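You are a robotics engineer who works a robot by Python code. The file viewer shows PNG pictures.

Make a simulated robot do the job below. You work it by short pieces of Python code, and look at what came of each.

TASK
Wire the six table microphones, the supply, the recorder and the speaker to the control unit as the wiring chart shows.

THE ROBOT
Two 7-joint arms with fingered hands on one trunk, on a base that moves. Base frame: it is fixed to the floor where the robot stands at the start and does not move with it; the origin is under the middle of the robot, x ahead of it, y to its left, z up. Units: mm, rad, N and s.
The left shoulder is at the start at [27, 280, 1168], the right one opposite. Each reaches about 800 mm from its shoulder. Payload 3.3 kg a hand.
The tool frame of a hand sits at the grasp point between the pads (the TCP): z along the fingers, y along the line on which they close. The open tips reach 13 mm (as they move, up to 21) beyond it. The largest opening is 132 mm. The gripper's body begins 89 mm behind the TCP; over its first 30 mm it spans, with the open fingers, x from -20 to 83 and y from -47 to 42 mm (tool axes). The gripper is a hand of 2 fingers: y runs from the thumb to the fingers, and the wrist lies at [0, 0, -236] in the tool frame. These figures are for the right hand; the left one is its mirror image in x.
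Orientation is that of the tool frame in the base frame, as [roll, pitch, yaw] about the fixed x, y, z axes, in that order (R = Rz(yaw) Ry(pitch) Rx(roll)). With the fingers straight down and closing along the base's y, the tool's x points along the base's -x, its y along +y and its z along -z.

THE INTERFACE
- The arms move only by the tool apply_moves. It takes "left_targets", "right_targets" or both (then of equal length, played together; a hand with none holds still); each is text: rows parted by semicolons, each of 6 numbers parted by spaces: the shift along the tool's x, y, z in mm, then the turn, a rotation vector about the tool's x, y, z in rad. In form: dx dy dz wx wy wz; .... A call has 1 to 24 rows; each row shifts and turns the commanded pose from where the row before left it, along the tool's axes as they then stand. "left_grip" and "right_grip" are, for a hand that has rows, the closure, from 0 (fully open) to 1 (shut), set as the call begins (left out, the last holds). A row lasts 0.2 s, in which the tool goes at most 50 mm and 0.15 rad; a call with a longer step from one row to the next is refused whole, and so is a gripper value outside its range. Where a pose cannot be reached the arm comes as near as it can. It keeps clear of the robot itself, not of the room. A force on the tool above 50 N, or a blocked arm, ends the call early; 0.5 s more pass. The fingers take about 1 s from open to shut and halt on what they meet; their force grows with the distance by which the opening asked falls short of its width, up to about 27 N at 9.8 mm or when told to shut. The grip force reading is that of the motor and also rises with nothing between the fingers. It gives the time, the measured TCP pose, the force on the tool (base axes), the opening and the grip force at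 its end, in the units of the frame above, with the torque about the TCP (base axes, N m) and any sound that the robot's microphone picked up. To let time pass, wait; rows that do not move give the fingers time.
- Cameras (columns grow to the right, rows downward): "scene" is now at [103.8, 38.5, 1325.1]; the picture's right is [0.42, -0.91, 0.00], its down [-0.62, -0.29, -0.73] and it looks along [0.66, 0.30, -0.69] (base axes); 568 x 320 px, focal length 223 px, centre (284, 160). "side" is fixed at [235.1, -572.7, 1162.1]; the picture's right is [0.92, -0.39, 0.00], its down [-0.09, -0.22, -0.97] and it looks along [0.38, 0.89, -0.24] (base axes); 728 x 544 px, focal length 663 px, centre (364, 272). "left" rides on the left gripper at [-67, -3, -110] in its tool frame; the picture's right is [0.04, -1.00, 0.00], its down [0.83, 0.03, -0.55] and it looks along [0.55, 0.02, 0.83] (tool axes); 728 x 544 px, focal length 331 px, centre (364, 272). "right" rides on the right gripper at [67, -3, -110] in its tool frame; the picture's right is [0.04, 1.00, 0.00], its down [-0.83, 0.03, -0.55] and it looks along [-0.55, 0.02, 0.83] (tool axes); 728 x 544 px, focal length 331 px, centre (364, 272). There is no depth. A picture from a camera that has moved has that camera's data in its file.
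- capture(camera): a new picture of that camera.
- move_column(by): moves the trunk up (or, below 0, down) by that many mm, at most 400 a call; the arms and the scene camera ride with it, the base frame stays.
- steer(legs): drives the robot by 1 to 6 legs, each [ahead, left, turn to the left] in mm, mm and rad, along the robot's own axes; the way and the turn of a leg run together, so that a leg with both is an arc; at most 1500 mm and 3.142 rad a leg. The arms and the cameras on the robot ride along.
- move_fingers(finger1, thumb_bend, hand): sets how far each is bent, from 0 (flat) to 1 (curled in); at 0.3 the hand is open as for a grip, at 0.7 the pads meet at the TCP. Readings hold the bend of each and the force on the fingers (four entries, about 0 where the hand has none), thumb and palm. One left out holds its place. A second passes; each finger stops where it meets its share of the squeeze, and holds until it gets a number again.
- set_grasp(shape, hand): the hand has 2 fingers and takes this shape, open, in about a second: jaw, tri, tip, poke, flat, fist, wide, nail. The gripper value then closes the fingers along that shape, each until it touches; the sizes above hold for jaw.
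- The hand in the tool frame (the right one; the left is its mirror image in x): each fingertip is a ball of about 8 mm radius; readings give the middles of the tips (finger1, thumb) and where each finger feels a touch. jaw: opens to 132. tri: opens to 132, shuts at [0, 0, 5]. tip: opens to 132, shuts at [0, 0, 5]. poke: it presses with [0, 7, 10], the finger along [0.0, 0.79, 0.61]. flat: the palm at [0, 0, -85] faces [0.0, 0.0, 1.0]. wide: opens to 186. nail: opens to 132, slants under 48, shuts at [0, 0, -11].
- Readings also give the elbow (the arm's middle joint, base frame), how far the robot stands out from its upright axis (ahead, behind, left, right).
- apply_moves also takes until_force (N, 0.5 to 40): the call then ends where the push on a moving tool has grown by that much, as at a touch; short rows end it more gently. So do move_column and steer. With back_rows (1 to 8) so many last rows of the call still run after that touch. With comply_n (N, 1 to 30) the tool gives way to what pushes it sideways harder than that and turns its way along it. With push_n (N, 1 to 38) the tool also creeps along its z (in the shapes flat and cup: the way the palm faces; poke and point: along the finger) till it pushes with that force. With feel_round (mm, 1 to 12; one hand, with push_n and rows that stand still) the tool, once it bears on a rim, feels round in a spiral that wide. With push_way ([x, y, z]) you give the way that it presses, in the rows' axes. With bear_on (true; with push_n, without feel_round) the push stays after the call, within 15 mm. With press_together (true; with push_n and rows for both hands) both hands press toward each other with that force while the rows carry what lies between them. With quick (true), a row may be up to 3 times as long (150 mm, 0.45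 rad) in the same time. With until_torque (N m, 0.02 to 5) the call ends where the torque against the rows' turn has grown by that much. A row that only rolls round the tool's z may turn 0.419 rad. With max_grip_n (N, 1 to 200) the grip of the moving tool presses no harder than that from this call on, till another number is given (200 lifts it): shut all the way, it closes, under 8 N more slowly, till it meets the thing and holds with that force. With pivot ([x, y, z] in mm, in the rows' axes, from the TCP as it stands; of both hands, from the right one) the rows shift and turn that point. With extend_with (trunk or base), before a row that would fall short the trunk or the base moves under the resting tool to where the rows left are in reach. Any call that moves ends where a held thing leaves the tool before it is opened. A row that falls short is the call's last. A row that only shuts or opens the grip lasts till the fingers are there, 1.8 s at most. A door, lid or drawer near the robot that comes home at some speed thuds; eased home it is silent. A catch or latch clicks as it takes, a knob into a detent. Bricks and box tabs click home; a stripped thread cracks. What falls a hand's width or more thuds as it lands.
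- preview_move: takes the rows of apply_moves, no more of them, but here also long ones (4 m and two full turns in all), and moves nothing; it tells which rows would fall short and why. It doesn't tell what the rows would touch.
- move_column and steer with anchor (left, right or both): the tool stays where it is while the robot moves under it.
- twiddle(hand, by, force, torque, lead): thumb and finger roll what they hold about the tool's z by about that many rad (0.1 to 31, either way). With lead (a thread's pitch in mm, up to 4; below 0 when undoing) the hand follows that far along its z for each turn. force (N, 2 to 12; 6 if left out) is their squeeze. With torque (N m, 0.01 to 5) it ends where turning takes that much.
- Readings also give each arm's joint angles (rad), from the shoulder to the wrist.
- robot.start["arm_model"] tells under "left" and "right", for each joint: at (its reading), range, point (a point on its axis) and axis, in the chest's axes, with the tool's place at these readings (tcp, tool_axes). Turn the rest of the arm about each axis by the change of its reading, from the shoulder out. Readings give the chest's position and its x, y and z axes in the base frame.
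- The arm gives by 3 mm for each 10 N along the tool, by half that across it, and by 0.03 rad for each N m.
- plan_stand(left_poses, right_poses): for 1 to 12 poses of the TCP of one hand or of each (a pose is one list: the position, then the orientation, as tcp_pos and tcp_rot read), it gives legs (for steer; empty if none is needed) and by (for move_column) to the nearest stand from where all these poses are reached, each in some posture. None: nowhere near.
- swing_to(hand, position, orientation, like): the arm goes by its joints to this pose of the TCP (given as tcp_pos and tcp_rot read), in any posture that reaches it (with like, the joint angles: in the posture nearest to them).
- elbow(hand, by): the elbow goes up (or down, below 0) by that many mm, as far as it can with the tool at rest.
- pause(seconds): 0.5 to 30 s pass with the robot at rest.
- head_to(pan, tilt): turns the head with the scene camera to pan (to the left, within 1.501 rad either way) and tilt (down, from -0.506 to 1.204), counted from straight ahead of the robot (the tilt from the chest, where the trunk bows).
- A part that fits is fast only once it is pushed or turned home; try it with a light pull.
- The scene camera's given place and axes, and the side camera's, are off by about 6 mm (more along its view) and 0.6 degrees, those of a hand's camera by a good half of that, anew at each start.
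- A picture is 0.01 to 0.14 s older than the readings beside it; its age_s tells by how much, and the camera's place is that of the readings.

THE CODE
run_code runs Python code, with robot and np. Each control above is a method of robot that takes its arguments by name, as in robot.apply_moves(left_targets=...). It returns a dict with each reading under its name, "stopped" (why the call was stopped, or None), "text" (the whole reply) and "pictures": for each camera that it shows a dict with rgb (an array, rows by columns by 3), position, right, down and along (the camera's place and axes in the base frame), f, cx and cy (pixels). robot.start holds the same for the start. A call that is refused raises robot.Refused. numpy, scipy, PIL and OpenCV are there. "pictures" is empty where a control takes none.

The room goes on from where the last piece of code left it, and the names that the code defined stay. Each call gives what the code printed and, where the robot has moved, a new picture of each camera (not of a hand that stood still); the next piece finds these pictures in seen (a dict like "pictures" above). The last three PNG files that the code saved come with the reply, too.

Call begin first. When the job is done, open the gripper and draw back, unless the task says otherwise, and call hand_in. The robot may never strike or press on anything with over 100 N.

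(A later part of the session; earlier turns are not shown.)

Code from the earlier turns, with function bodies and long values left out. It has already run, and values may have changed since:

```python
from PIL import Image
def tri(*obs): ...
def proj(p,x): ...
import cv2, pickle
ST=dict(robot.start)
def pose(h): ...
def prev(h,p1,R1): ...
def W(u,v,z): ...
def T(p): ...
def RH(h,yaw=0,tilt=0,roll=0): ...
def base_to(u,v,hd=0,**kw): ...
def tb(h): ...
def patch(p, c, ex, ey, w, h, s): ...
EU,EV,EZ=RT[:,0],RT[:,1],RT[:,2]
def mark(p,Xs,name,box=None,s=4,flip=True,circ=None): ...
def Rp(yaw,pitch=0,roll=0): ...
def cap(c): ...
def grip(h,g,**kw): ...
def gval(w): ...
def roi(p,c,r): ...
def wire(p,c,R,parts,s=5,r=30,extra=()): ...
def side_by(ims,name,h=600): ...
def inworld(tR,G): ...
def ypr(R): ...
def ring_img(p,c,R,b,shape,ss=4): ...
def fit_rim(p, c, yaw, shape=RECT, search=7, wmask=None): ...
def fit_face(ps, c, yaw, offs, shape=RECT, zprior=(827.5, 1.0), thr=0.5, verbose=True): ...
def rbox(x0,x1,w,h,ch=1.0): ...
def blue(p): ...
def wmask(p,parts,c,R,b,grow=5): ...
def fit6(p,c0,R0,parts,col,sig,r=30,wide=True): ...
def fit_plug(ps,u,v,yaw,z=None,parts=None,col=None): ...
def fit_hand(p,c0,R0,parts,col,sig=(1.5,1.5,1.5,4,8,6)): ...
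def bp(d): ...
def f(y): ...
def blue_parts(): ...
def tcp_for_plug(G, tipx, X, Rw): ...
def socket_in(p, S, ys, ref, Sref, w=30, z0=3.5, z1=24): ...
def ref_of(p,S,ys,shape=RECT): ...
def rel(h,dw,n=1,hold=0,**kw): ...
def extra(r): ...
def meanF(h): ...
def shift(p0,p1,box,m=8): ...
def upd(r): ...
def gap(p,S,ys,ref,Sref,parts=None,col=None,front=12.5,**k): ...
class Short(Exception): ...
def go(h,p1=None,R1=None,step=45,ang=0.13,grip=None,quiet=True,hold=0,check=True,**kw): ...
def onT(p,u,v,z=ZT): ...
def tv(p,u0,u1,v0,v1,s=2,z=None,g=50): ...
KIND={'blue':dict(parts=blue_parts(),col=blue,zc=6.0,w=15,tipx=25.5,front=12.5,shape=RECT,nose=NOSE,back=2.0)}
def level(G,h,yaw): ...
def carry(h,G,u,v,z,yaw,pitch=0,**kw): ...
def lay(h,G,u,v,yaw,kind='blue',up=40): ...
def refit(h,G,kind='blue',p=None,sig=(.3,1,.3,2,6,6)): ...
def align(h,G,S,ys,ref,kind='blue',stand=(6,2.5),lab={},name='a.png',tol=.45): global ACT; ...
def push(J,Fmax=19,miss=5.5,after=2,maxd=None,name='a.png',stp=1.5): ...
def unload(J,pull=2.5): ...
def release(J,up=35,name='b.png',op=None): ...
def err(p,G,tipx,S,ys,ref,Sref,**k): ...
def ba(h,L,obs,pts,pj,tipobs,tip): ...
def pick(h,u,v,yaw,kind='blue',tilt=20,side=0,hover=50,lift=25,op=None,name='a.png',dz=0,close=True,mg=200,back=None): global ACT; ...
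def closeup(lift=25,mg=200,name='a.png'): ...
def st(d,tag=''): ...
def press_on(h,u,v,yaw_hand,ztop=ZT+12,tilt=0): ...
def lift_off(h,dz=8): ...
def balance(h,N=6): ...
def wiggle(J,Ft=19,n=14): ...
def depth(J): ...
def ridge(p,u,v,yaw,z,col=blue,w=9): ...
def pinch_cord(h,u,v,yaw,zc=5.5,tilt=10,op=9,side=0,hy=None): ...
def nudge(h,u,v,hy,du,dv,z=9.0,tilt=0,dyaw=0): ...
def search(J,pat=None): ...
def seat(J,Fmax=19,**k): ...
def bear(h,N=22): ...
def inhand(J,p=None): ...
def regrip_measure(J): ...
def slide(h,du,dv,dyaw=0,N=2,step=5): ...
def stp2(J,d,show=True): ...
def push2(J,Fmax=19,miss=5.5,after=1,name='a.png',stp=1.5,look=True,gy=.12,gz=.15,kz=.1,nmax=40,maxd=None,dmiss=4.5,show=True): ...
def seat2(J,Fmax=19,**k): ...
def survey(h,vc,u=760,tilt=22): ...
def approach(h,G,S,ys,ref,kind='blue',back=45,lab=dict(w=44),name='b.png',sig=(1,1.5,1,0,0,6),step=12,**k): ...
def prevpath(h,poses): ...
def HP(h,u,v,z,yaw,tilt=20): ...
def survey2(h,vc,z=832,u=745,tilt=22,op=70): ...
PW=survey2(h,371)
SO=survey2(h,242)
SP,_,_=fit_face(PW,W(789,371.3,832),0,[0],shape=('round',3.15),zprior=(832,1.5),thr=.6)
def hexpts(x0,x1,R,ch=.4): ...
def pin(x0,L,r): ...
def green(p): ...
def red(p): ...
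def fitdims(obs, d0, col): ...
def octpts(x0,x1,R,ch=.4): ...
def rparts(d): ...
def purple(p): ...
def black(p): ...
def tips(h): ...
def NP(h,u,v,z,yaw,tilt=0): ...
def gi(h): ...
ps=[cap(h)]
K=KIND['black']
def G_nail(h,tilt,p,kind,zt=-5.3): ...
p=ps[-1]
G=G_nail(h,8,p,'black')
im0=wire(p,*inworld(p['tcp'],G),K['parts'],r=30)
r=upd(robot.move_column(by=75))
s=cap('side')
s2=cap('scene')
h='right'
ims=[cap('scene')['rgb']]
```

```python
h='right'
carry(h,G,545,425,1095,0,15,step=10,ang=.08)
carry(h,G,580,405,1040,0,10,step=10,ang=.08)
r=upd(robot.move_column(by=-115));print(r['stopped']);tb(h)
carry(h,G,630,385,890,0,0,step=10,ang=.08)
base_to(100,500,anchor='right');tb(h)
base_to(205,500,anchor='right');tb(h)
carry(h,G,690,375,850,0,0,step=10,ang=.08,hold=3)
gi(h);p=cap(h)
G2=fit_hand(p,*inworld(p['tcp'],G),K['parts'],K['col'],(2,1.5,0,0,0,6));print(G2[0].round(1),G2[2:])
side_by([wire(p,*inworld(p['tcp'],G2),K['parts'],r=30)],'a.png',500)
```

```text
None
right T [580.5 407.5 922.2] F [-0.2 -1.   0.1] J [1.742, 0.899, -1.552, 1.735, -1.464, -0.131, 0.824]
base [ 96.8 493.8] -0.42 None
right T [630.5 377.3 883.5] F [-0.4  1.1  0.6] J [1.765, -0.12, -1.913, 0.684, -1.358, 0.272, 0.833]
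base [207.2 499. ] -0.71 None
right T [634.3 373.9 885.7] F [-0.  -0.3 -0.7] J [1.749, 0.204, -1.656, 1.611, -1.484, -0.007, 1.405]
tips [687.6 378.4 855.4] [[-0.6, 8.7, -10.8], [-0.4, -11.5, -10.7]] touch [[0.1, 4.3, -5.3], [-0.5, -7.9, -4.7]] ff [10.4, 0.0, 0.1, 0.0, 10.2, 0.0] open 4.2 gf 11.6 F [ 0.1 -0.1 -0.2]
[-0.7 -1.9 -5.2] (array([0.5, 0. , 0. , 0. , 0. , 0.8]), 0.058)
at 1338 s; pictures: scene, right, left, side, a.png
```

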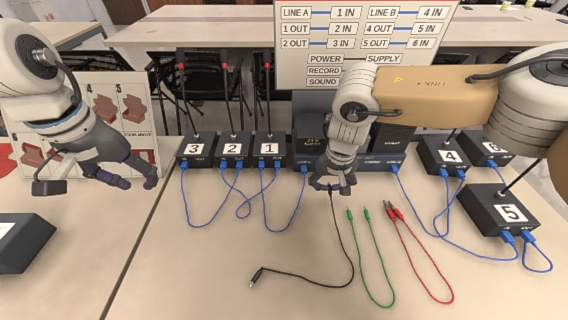

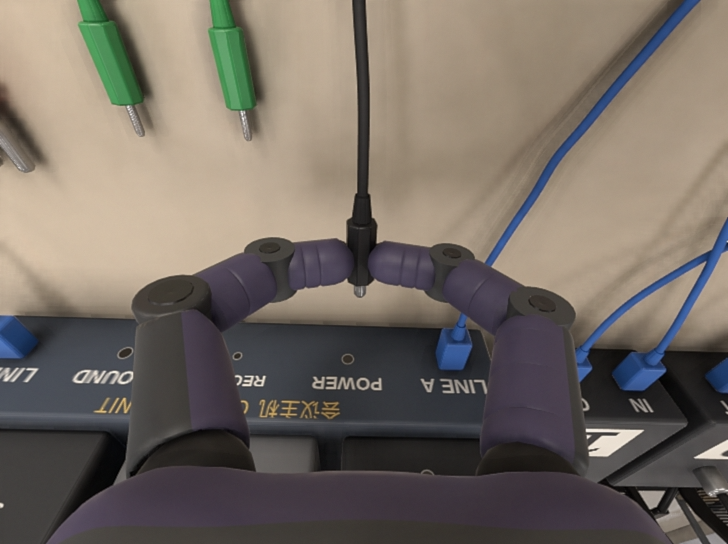

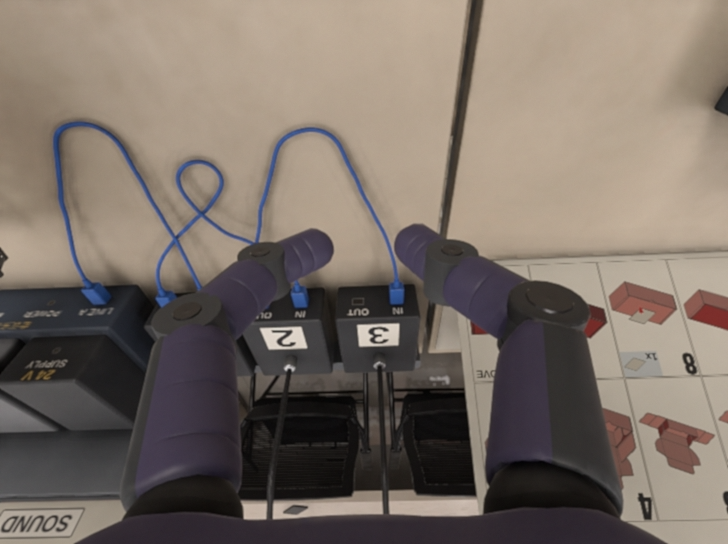

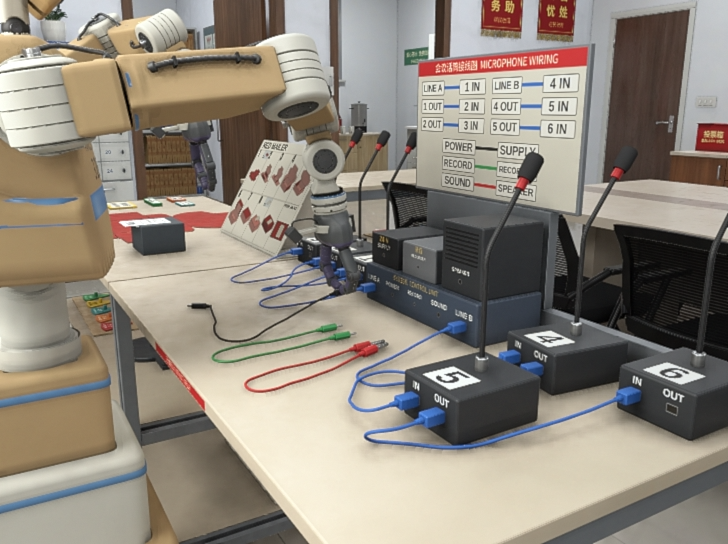

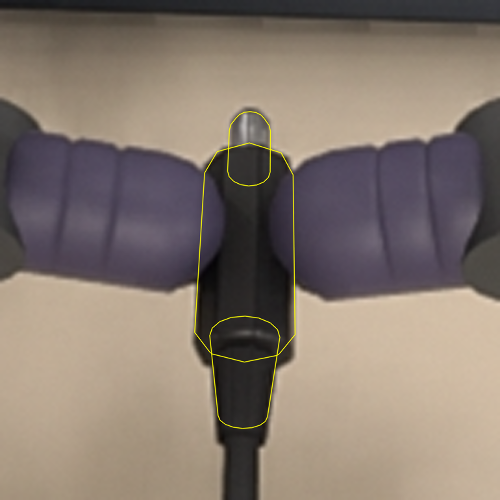

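```python
h='right';K=KIND['black']
G3=fit_hand(p,*inworld(p['tcp'],G2),K['parts'],K['col'],(2,1.5,1,0,12,6));print(G3[0].round(1),G3[2:],ypr(inworld(p['tcp'],G3)[1]))
go('left',*HP('left',660,600,930,-50,25),step=35,grip=gval(70))
go('left',*HP('left',700,490,875,-90,45),step=25,hold=4)
q=cap('left');p=cap(h);c,R=inworld(p['tcp'],G3)
side_by([wire(p,c,R,K['parts'],r=30),wire(q,c,R,K['parts'],r=40,s=8),mark(q,[],None,roi(q,c,40),8)],'a.png',600)
```

```text
[-4.7 -1.8  1.5] (array([ 4.9,  0. , -6. ,  0. , -2.3,  0. ]), 0.046) [ 0.7  2.4 -0.1]
at 1342 s; pictures: scene, left, side, a.png
```

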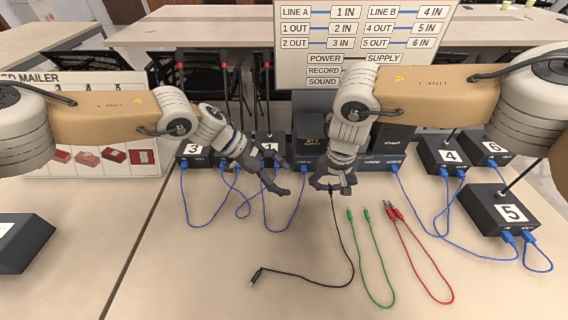

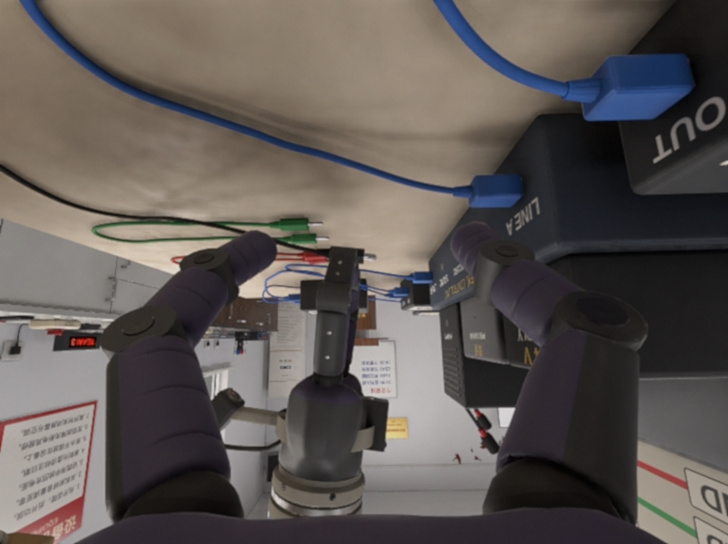

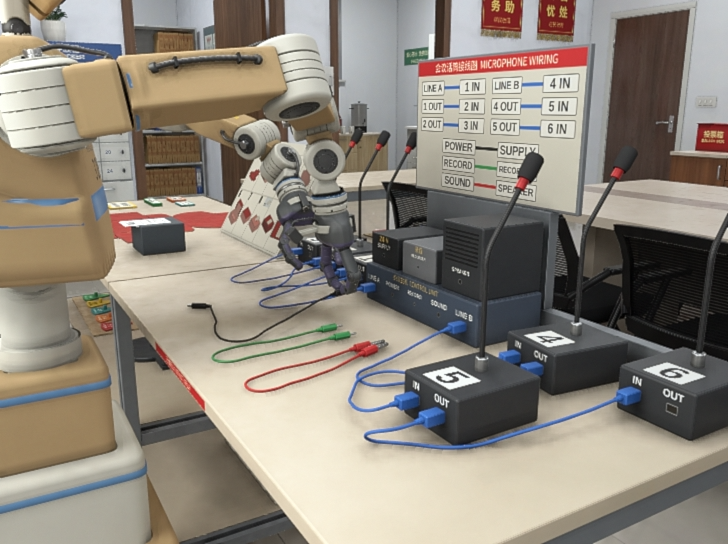

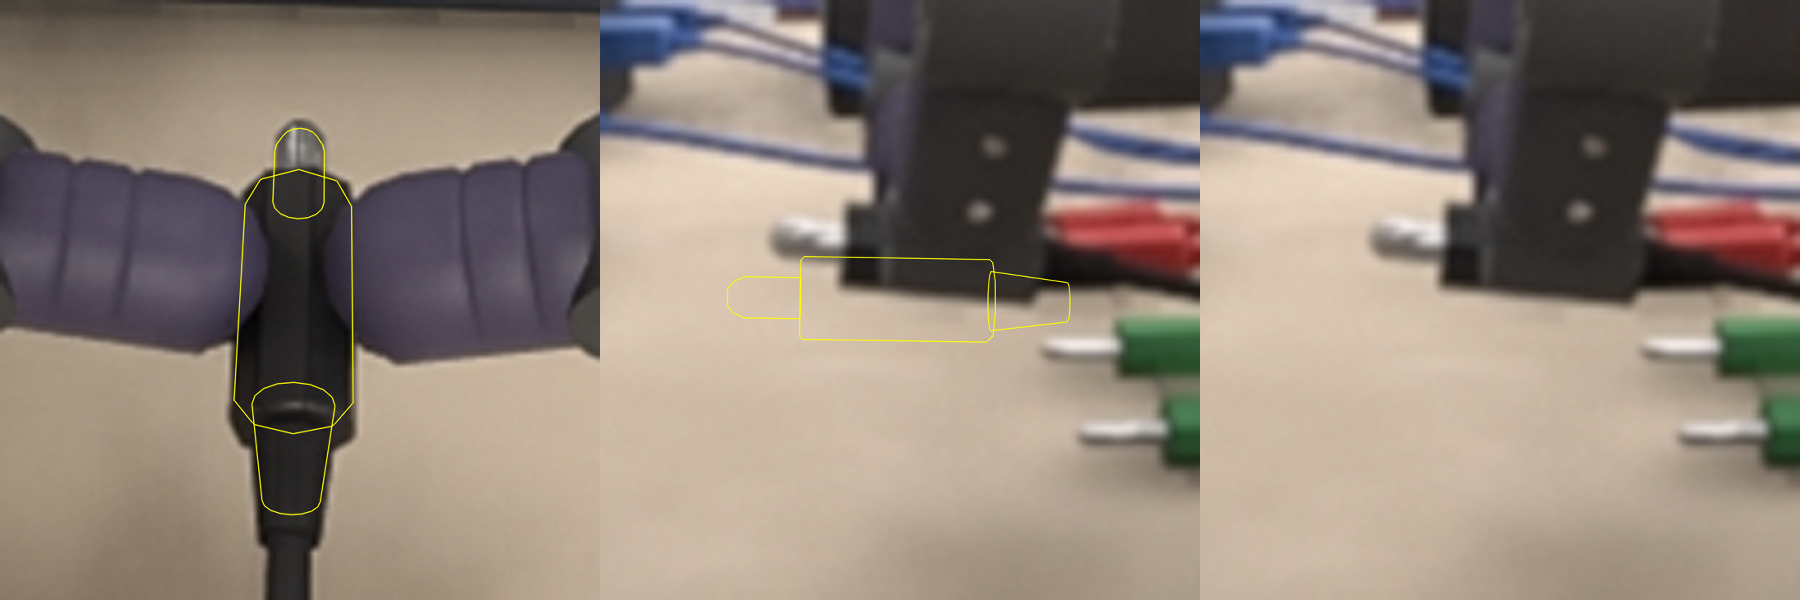

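```python
def face_view(p,u,v0,v1,z0,z1,s=4):
    im=patch(p,W(u,(v0+v1)/2,(z0+z1)/2),-EV,-EZ,v1-v0,z1-z0,s).copy()
    for v in range(int(v0//20+1)*20,int(v1),20):
        x=int((v1-v)*s);cv2.line(im,(x,0),(x,12),(255,255,0),1);cv2.putText(im,str(v),(x-14,24),0,.4,(255,255,0))
    for z in range(int(z0//10+1)*10,int(z1),10):
        y=int((z1-z)*s);cv2.line(im,(0,y),(12,y),(255,255,0),1);cv2.putText(im,str(z),(14,y+4),0,.4,(255,255,0))
    return im
Image.fromarray(np.vstack([face_view(q_,792,160,470,850,960) for q_ in(PW[0],SO[0])])).save('a.png')
# side profile of the right hand, in the plane of its middle
pt=T(tips('right'));im=patch(q,W(pt[0],pt[1],pt[2]+85),-EU,-EZ,160,220,4).copy()
for du in range(-60,61,20): cv2.line(im,(int((80-du)*4),0),(int((80-du)*4),880),(255,255,0),1);cv2.putText(im,str(du),(int((80-du)*4),12),0,.4,(255,0,0))
for dz in range(0,181,20): cv2.line(im,(0,int((195-dz)*4)),(640,int((195-dz)*4)),(255,255,0),1);cv2.putText(im,str(dz),(0,int((195-dz)*4)),0,.4,(255,0,0))
Image.fromarray(im).save('b.png')
```

```text
at 1342 s; pictures: a.png, b.png
```

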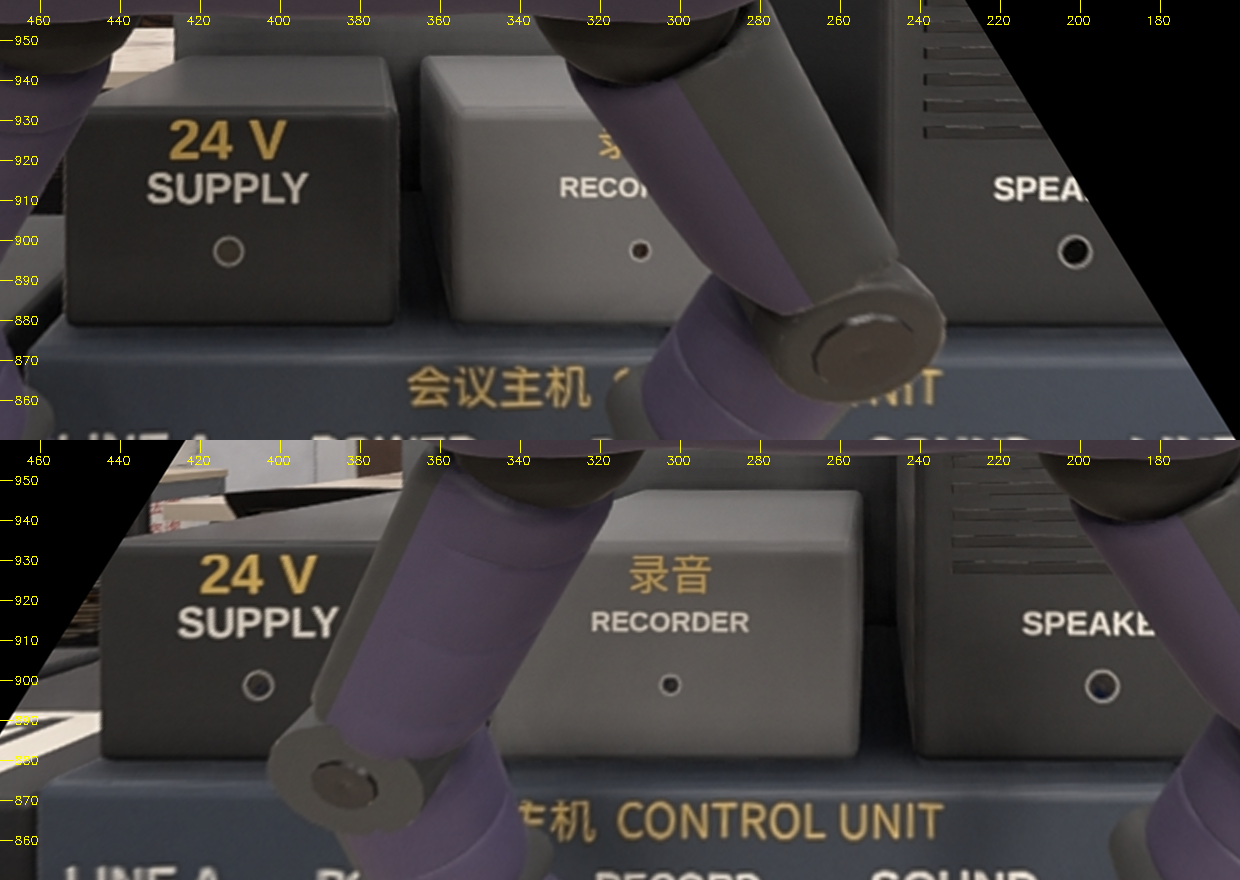

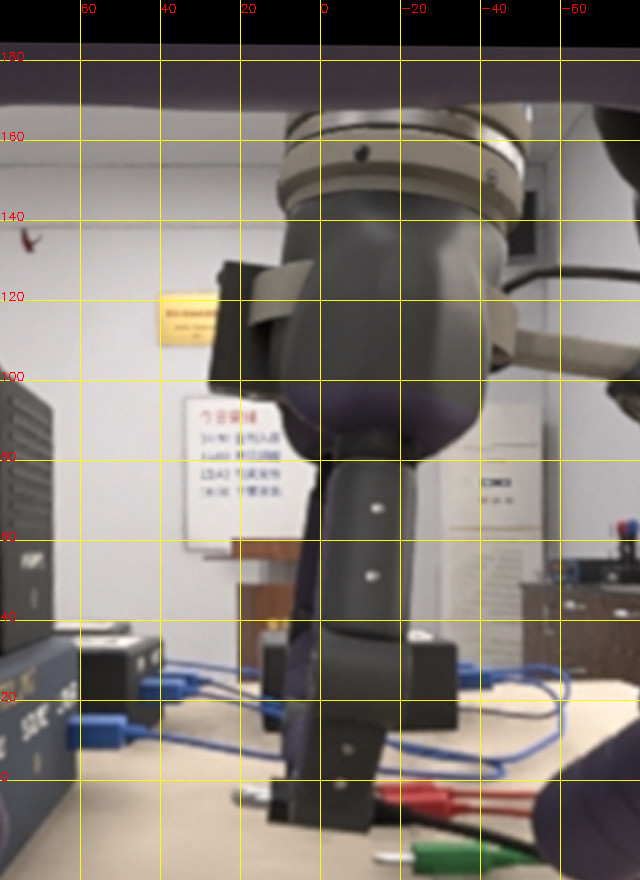

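```python
h='right';K=KIND['black']
G=G_nail(h,0,p,'black',zt=-4.6);print(G[0].round(1),G[2:])
im0=wire(p,*inworld(p['tcp'],G),K['parts'],r=25)
go('left',*HP('left',738,500,885,-90,45),step=25,grip=gval(56))
carry(h,G,745,T(SP)[1],832-1,0,3,step=10,hold=4)
p=cap(h);SP2,_,_=fit_face([p],SP,0,[0],shape=K['shape'],zprior=(831.9,.5),thr=.6)
q=cap('left');c,R=inworld(p['tcp'],G)
side_by([im0,wire(p,c+R[:,0]*0,R,K['parts'],r=45,extra=[SP2]),wire(q,c,R,K['parts'],r=60,s=8,extra=[SP2])],'a.png',600)
print(prev(h,pose(h)[0]+W(55,0,0),pose(h)[1]))
```

```text
[-0.2 -1.9 -4.6] (array([ 0.2, -0.5,  0. ,  0. ,  0. ,  0.8]), 0.075)
face [789.2 371.  831.9   0. ] n [0.92] chi 0.0 last d [-0. -0.  0.]
right hand would fall short: row 1, 2, 3, 4, 5, 6, 7, 8 (row 1: joint 3 at its end (1 is at the shoulder); short by 4.0 mm and 0.0 rad; the last pose is in reach with the trunk moved by -100.0 mm; with extend_with the robot looks for a place from which the rows are in reach)
right fingertips at the last pose, as now bent (base frame): [[747.0, 482.0, 836.0], [749.0, 461.0, 836.0]]
at 1346 s; pictures: scene, right, left, side, a.png
```

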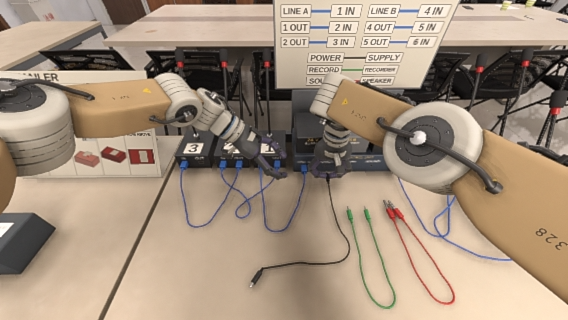

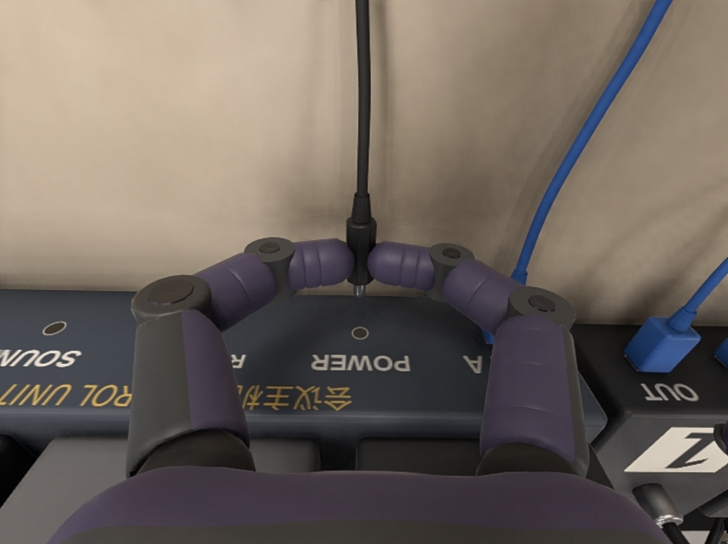

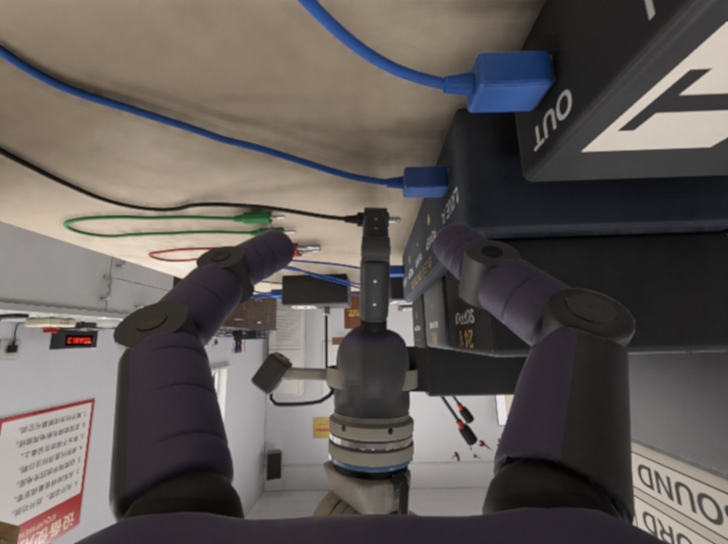

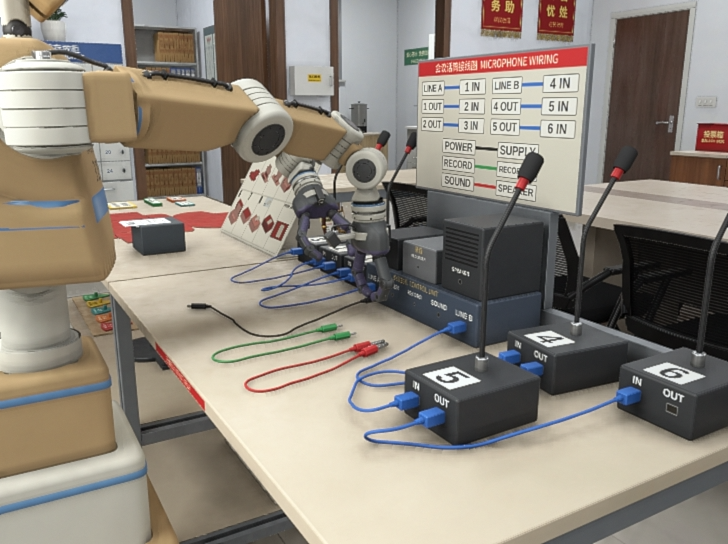

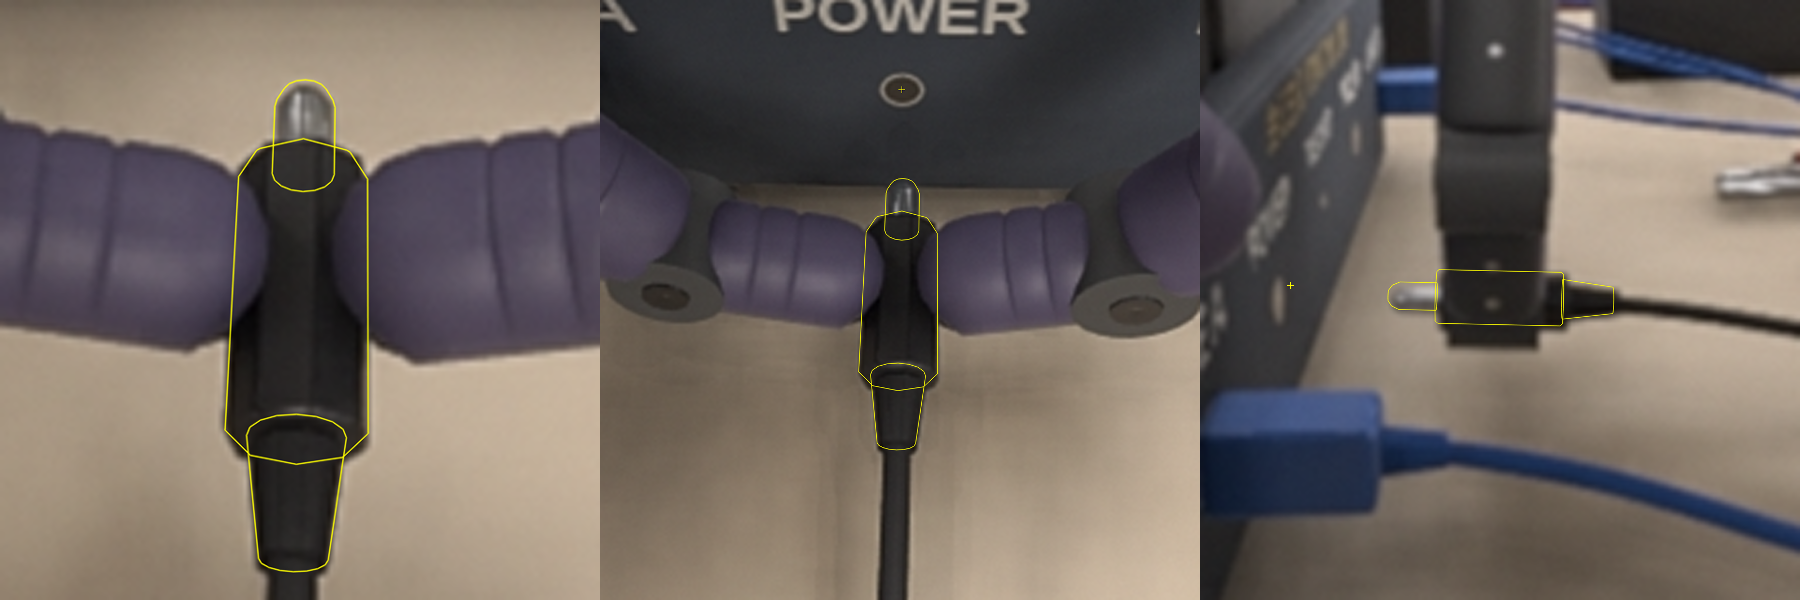

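```python
h='right'
X=tri([(p,*proj(p,SP2)),(q,*(np.array(roi(q,c,60)[2:])-np.array([78,301])/600*(roi(q,c,60)[2]-roi(q,c,60)[0])))]) if False else None
go('left',*HP('left',680,580,940,-60,30),step=30)
go('left',*HP('left',570,720,1000,0,10),step=40)
carry(h,G,705,371,840,0,3,step=12)
base_to(200,455,0,anchor='right')
base_to(203,455,15,anchor='right');tb(h)
carry(h,G,742,371,829,0,3,step=10,hold=3);tb(h)
print(prev(h,pose(h)[0]+W(60,0,0),pose(h)[1]));print(ST['chest position'],ST['stands out'])
```

```text
base [197.4 461.3] 0.15 None
base [209.3 451.6] 15.22 None
right T [705.6 372.2 837.3] F [-0.6 -0.1 -0.4] J [1.66, 0.346, -1.737, 1.372, -1.414, 0.028, 1.299]
right T [742.4 373.4 822.8] F [-0.2  0.  -0.8] J [1.665, 0.248, -1.883, 1.114, -1.302, 0.126, 1.161]
every row is in reach
right fingertips at the last pose, as now bent (base frame): [[747.0, 482.0, 835.0], [749.0, 462.0, 835.0]]
[161.0, 477.2, 1165.6] [535.0, 305.0, 479.0, 399.0]
at 1360 s; pictures: scene, right, left, side
```

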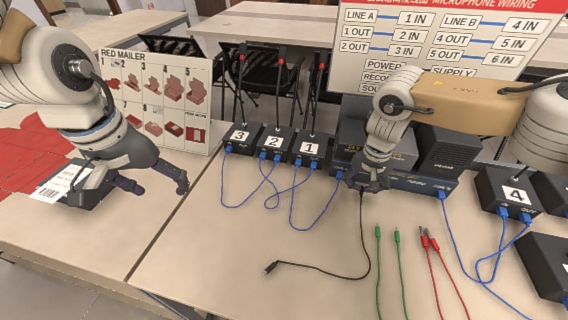

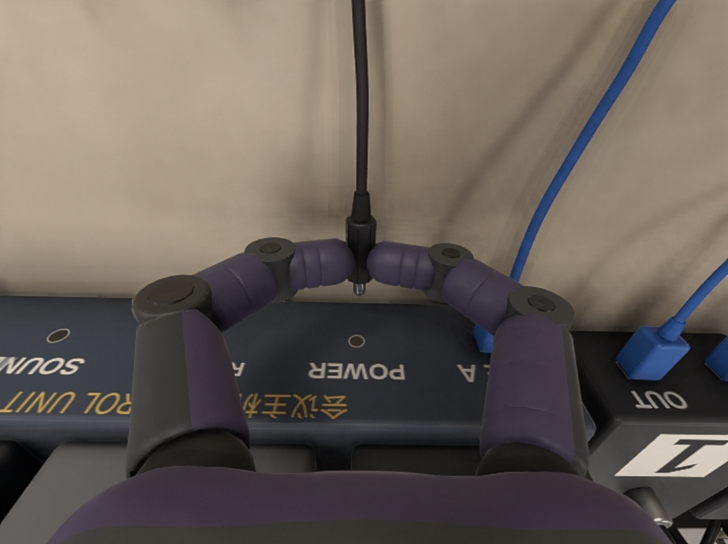

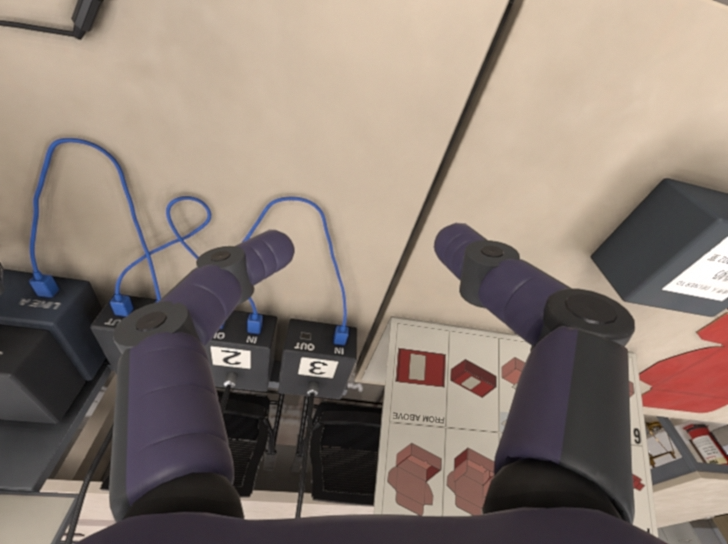

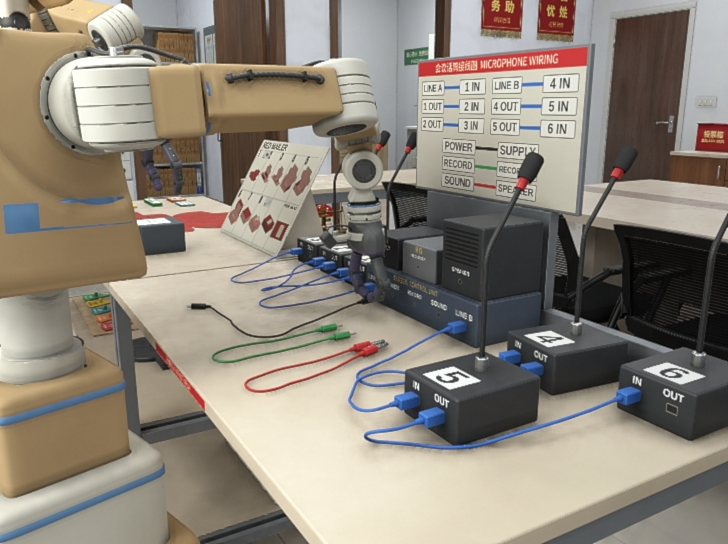

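```python
def align2(h,G,S,ys,ref,kind,pitch=0,stand=(7,3),lab=dict(w=40,z0=7),name='a.png',tol=.35):
    K=KIND[kind];Rs=Rp(ys);Sref=ref_of(ref,S,ys,K['shape']);ims=[]
    go(h,*tcp_for_plug(G,K['tipx'],S-Rs[:,0]*stand[0],Rp(ys,pitch)),step=8,hold=2)
    for so in stand:
        for it in range(5):
            p=cap(h);e,sc,X=err(p,G,K['tipx'],S,ys,ref,Sref,**lab)
            print('align',e.round(1),sc)
            if sc<.6: raise Short('label lost')
            if it==0 and so==stand[0]: ims.append(wire(p,*inworld(p['tcp'],G),K['parts']+K['nose'],r=40,extra=[X]))
            if np.abs(e[1:]).max()<tol and abs(e[0]+so)<1.5: break
            if it==4: break
            rel(h,Rs@np.array([(-so-e[0])*.7,-e[1]*.7,-e[2]*.7]),1,3)
    ims.append(wire(p,*inworld(p['tcp'],G),K['parts']+K['nose'],r=40,extra=[X]));side_by(ims,name,700)
    return dict(h=h,G=G,S=S,ys=ys,ref=ref,Sref=Sref,kind=kind,lab=lab,e=e,ims=ims)
def touch_err(J,p=None):
    # offset of the pin from the hole, given that the pin touches the face
    K=KIND[J['kind']];p=p or cap(J['h']);X,sc=socket_in(p,J['S'],J['ys'],J['ref'],J['Sref'],**J['lab'])
    c,R=inworld(p['tcp'],J['G']);Rs=Rp(J['ys']);n=Rs[:,0];t=c+R[:,0]*K['tipx'];o=p['position'];d=X-o
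    return (Rs.T@(t-(o+d*((t-o)@n)/(d@n)))).round(1),sc
h='right';K=KIND['black']
p=cap(h);SPt,_,_=fit_face([p],W(791.5,371,829.3),0,[0],shape=K['shape'],zprior=(829.3,.4),thr=.6)
RefP=p
J=align2(h,G,SPt,0,RefP,'black',pitch=3)
```

```text
face [791.2 371.9 829.3  -0. ] n [0.97] chi 0.0 last d [-0. -0. -0.]
align [-6.4  2.2  0.6] 0.99
align [-6.5 -0.1  0.6] 0.98
align [-6.1 -0.3 -0.6] 0.96
align [-7.2  0.2  0.6] 0.99
align [-7.3  0.6  0.2] 0.99
align [-7.3  0.6  0.2] 0.99
align [-4.7  0.4 -0.6] 0.99
align [-3.7 -0.1  0.6] 0.98
align [-2.9 -0.3 -1.8] 0.98
align [-2.9 -0.1 -0.9] 0.98
at 1368 s; pictures: scene, right, side, a.png
```

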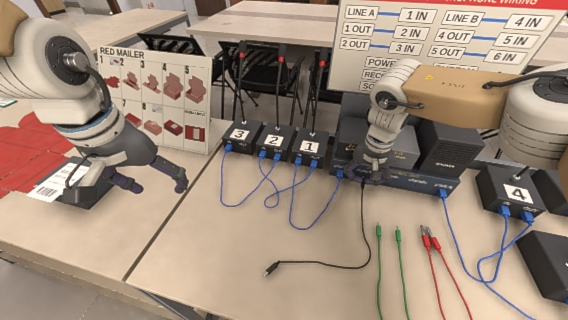

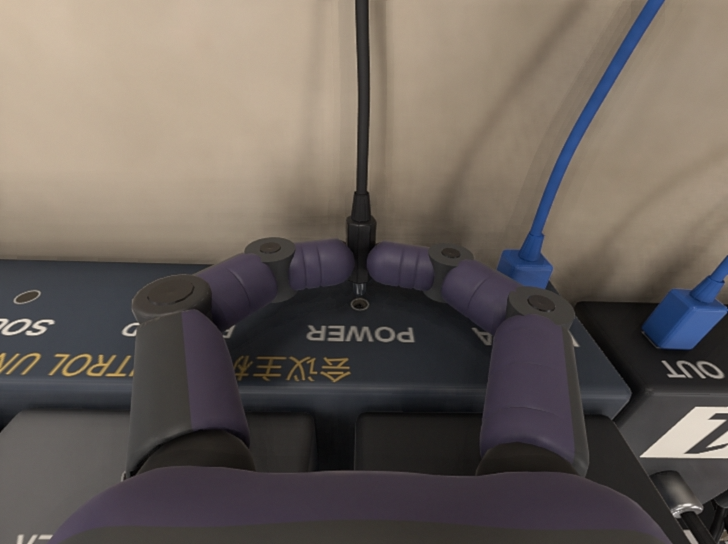

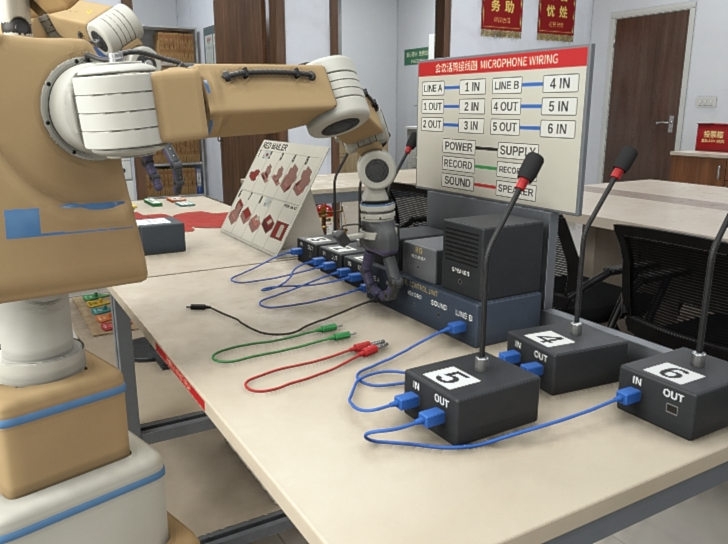

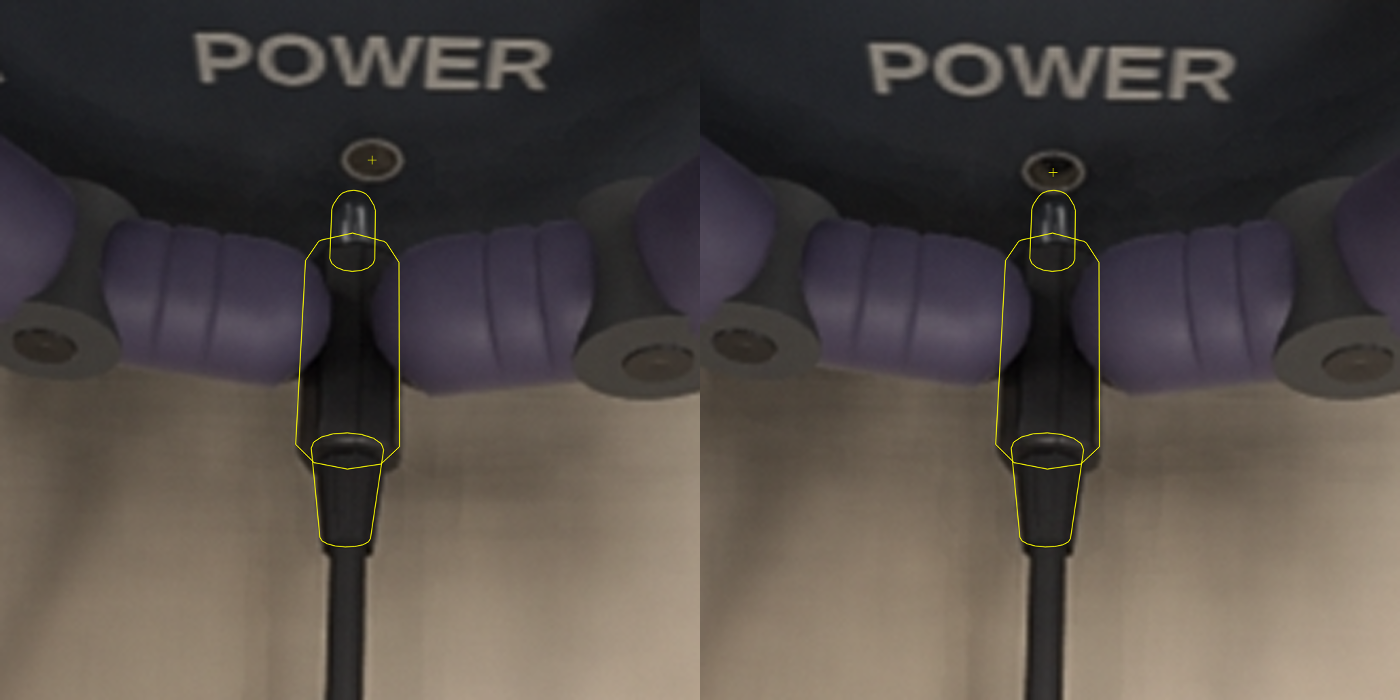

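```python
def push3(J,Fmax=12,stp=1.0,nmax=25,miss=3.5,dmiss=2.0,maxd=None,kz=.05,after=1,name='a.png',gy=.12,gz=.15,stopd=None):
    h=J['h'];K=KIND[J['kind']];Rs=Rp(J['ys']);L=K['tipx']-K['front'];maxd=maxd or L+7
    snap=False;cnt=0;F=Rs.T@meanF(h);why='steps';ims=[];vis=0
    for k in range(nmax):
        d=depth(J)[0];Fe=F[1:]-[0,kz*max(-F[0],0)]
        lat=np.clip(np.where(np.abs(Fe)>.7,Fe*[gy,gz],0),-.5,.5)
        if abs(vis)>.35: lat[0]+=np.clip(-vis*.5,-.4,.4)
        r=rel(h,Rs@np.r_[stp,lat],1,3);F=Rs.T@meanF(h);d=depth(J)
        p=cap(h)
        try: te,sc=touch_err(J,p);e,_,X=err(p,J['G'],K['tipx'],J['S'],J['ys'],J['ref'],J['Sref'],**J['lab']);vis=e[1] if sc>.6 else 0
        except Exception: te=e=sc=None;vis=0
        print(d,'F',F.round(1),'e',None if e is None else e.round(1),'if touching',te,sc,'op',ST[h+'_opening'])
        if 'out of reach' in r['text'] or 'z of: [0.0, 0.0]' in r['text']: why='reach';break
        if r['stopped']: why=r['stopped'];break
        if r.get('heard'): snap=True
        if snap:
            cnt+=1
            if cnt>after: why='snap';break
        if d[0]<dmiss and -F[0]>miss and not snap: why='miss';break
        if -F[0]>Fmax: why='force';break
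        if stopd and d[0]>stopd: why='stopd';break
        if d[0]>maxd: why='depth';break
    print('end:',why,'snap',snap)
    J['ims']=J['ims'][-1:]+[wire(p,*inworld(p['tcp'],J['G']),K['parts']+K['nose'],r=40),mark(p,[],None,roi(p,inworld(p['tcp'],J['G'])[0],40),5)];side_by(J['ims'],name)
    return snap,why
rel('right',[0,0,.5],1,1)
print(push3(J))
```

```text
[-0.7 -0.8  0.6] F [0.  0.1 0.1] e [-0.9 -0.1  0.5] if touching [-0.  -0.1 -0.5] 0.97 op 3.6
[-0.8 -0.8  0.6] F [-0.   0.1 -0.3] e [-0.9 -0.1  0.5] if touching [ 0.  -0.1 -0.5] 0.97 op 3.6
[ 0.7 -0.6  1.9] F [-0.4  0.7 -0.3] e [ 0.8 -0.   1.2] if touching [ 0.  -0.   2.2] 0.97 op 3.7
[ 1.3 -1.7  1.3] F [-0.9  1.   0.4] e [2.2 0.  0.7] if touching [ 0.  -0.   3.2] 0.96 op 3.7
[2.1 0.4 1.7] F [-2.5  0.7 -1.2] e [3.  0.1 0.9] if touching [0.  0.  4.5] 0.96 op 3.7
[ 3.  -0.9  2. ] F [-2.9  1.9 -0.1] e [ 3.7 -0.1  0.8] if touching [ 0.  -0.2  5.3] 0.96 op 3.7
[ 3.5 -0.8  2.4] F [-4.1  0.8 -1.4] e [3.8 0.  1.5] if touching [-0.  -0.1  6.2] 0.96 op 3.7
[ 3.9 -1.   2.5] F [-4.1  0.7  0.1] e [4.3 0.  1.3] if touching [ 0.  -0.   6.5] 0.96 op 3.7
[ 4.1 -1.   2.7] F [-5.5  0.4 -1.1] e [4.5 0.  1.5] if touching [ 0.  -0.   7.1] 0.96 op 3.7
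[5.2 0.  2.2] F [-4.4  0.4  0.4] e [6.2 0.1 2.1] if touching [0.  0.  9.9] 0.94 op 3.6
[5.2 0.  2.2] F [-4.6  0.   0.7] e [6.2 0.1 2.1] if touching [0.  0.  9.9] 0.94 op 3.6
[ 7.4 -0.9  3.4] F [-5.3 -0.1  1.2] e [7.4 0.3 2.2] if touching [-0.   0.2 11.6] 0.93 op 3.6
[8.7 0.1 2.9] F [-6.  -0.5  1.5] e [8.3 0.4 2.5] if touching [ 0.   0.2 13.3] 0.91 op 3.6
[9.5 0.2 2.6] F [-5.9  0.6  0.9] e [9.7 0.2 2.6] if touching [ 0.   0.  15.4] 0.89 op 3.6
[11.1  0.2  2.4] F [-6.4  1.2  1.7] e [11.8  0.1  1.7] if touching [ 0.  -0.1 17.6] 0.86 op 3.6
[11.6  0.7  2.4] F [-6.9 -0.1  1.5] e [11.7  0.3  3. ] if touching [ 0.   0.1 19. ] 0.86 op 3.6
[11.6  0.7  2.4] F [-6.5 -0.1  1.5] e [11.7  0.3  3. ] if touching [-0.   0.1 19.1] 0.86 op 3.6
[12.   0.5  2.6] F [-7.4  0.7  1.5] e [13.4  0.3  2.2] if touching [-0.   0.1 20.8] 0.84 op 3.6
[14.6  0.2  1.9] F [-8.9 -0.6  1.3] e [13.7  0.4  2.4] if touching [-0.   0.3 21.5] 0.85 op 3.7
[15.   0.3  1.9] F [-12.9  -2.2   1.9] e [14.1  0.6  2.4] if touching [-0.   0.5 22.1] 0.85 op 3.7
end: force snap False
(False, 'force')
at 1387 s; pictures: scene, right, side, a.png
```

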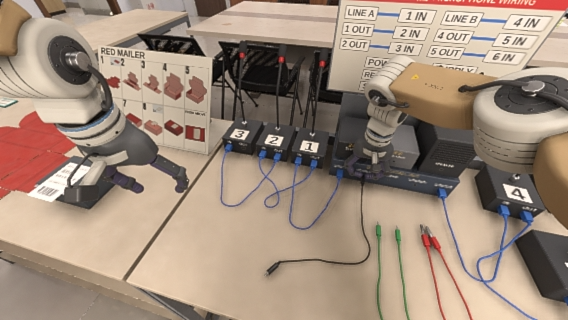

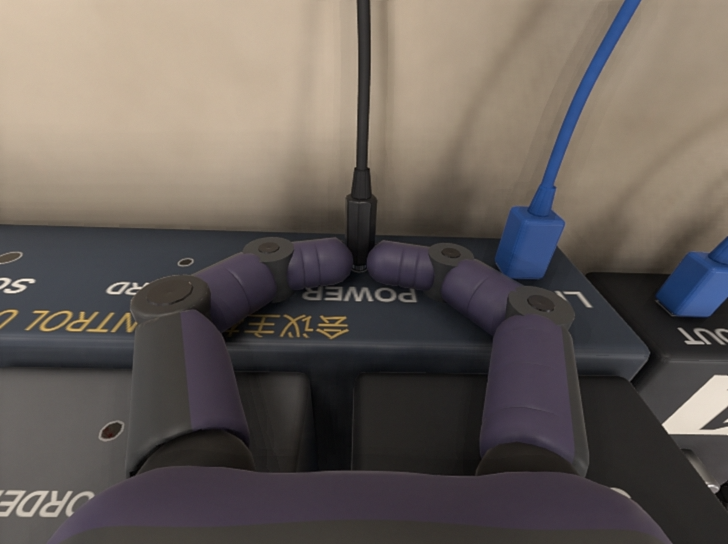

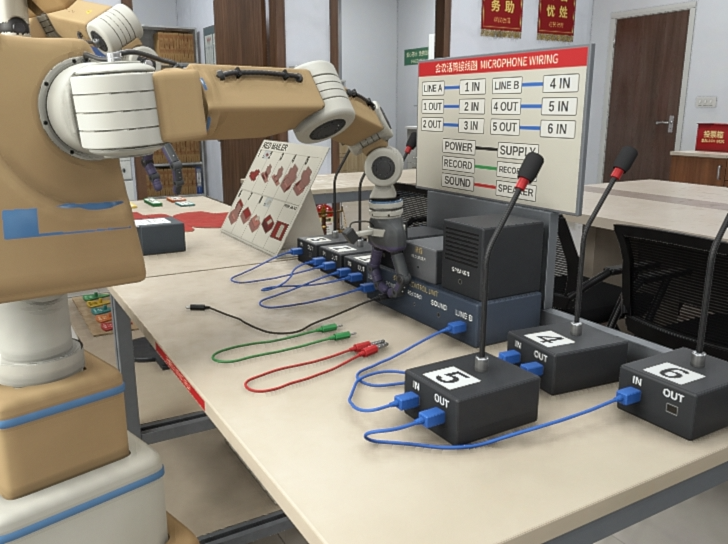

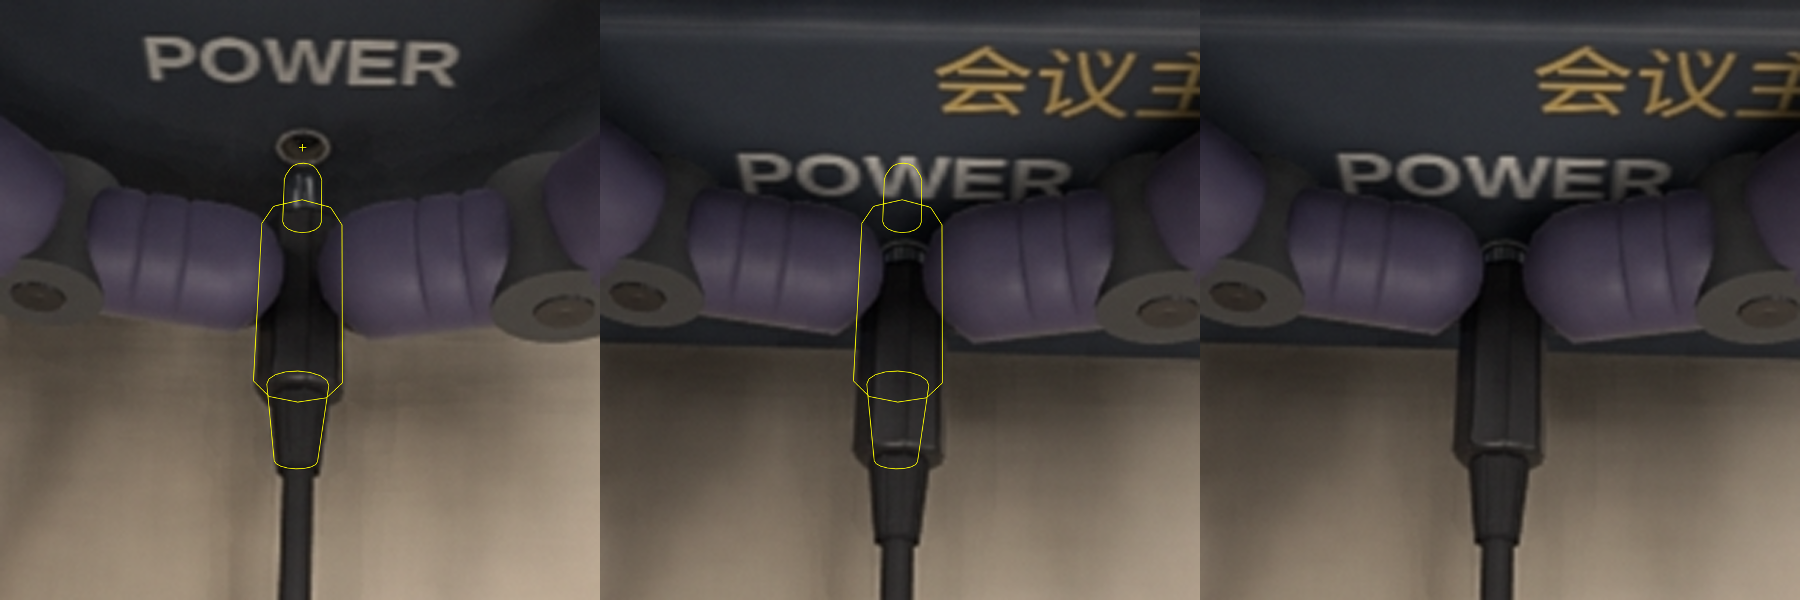

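```python
h='right'
def look(h,r=40,s=5):
    p=cap(h);return mark(p,[],None,(290,150,440,340),s)
stp2(J,[-2,0,0]);stp2(J,[-1,0,0]);ims=[look(h)]
grip(h,1.0,max_grip_n=1);upd(robot.pause(seconds=1));gi(h);ims.append(look(h))
for k in range(3):
    stp2(J,[-2,0,-.2])
gi(h);ims.append(look(h))
side_by(ims,'a.png',700)
```

```text
[-2  0  0] d [15.   0.3  2. ] F [-6.1 -0.5  1.1] M [   4. -101.    7.]
[-1  0  0] d [14.3  0.1  2.1] F [-1.2  0.8  0.8] M [ 10. -21.  16.]
tips [779.8 370.9 837.5] [[0.6, 8.7, -11.5], [0.3, -13.3, -10.8]] touch [[-3.1, 3.6, -3.6], [-3.1, -7.5, -3.5]] ff [1.9, 0.0, 0.0, 0.1, 1.9, 0.0] open 4.9 gf 0.8 F [ 1.6 -0.1  0.8]
[-2.   0.  -0.2] d [12.  -0.6  2.9] F [ 0.8 -0.2  0.4] M [ 16. -31.   1.]
[-2.   0.  -0.2] d [9.3 0.7 2.2] F [ 1.5 -0.7  0.5] M [ 18. -11.  15.]
[-2.   0.  -0.2] d [6.  0.1 1.6] F [ 1.2 -0.   0.7] M [-38.  11.  28.]
tips [774.3 372.2 836. ] [[0.2, 10.0, -10.9], [0.3, -13.3, -10.8]] touch [[0.3, 4.5, -4.1], [-1.9, -6.6, -5.5]] ff [1.6, 0.1, 0.1, 0.0, 1.8, 0.0] open 5.8 gf 1.3 F [ 1.2 -0.   0.7]
at 1393 s; pictures: scene, right, side, a.png
```

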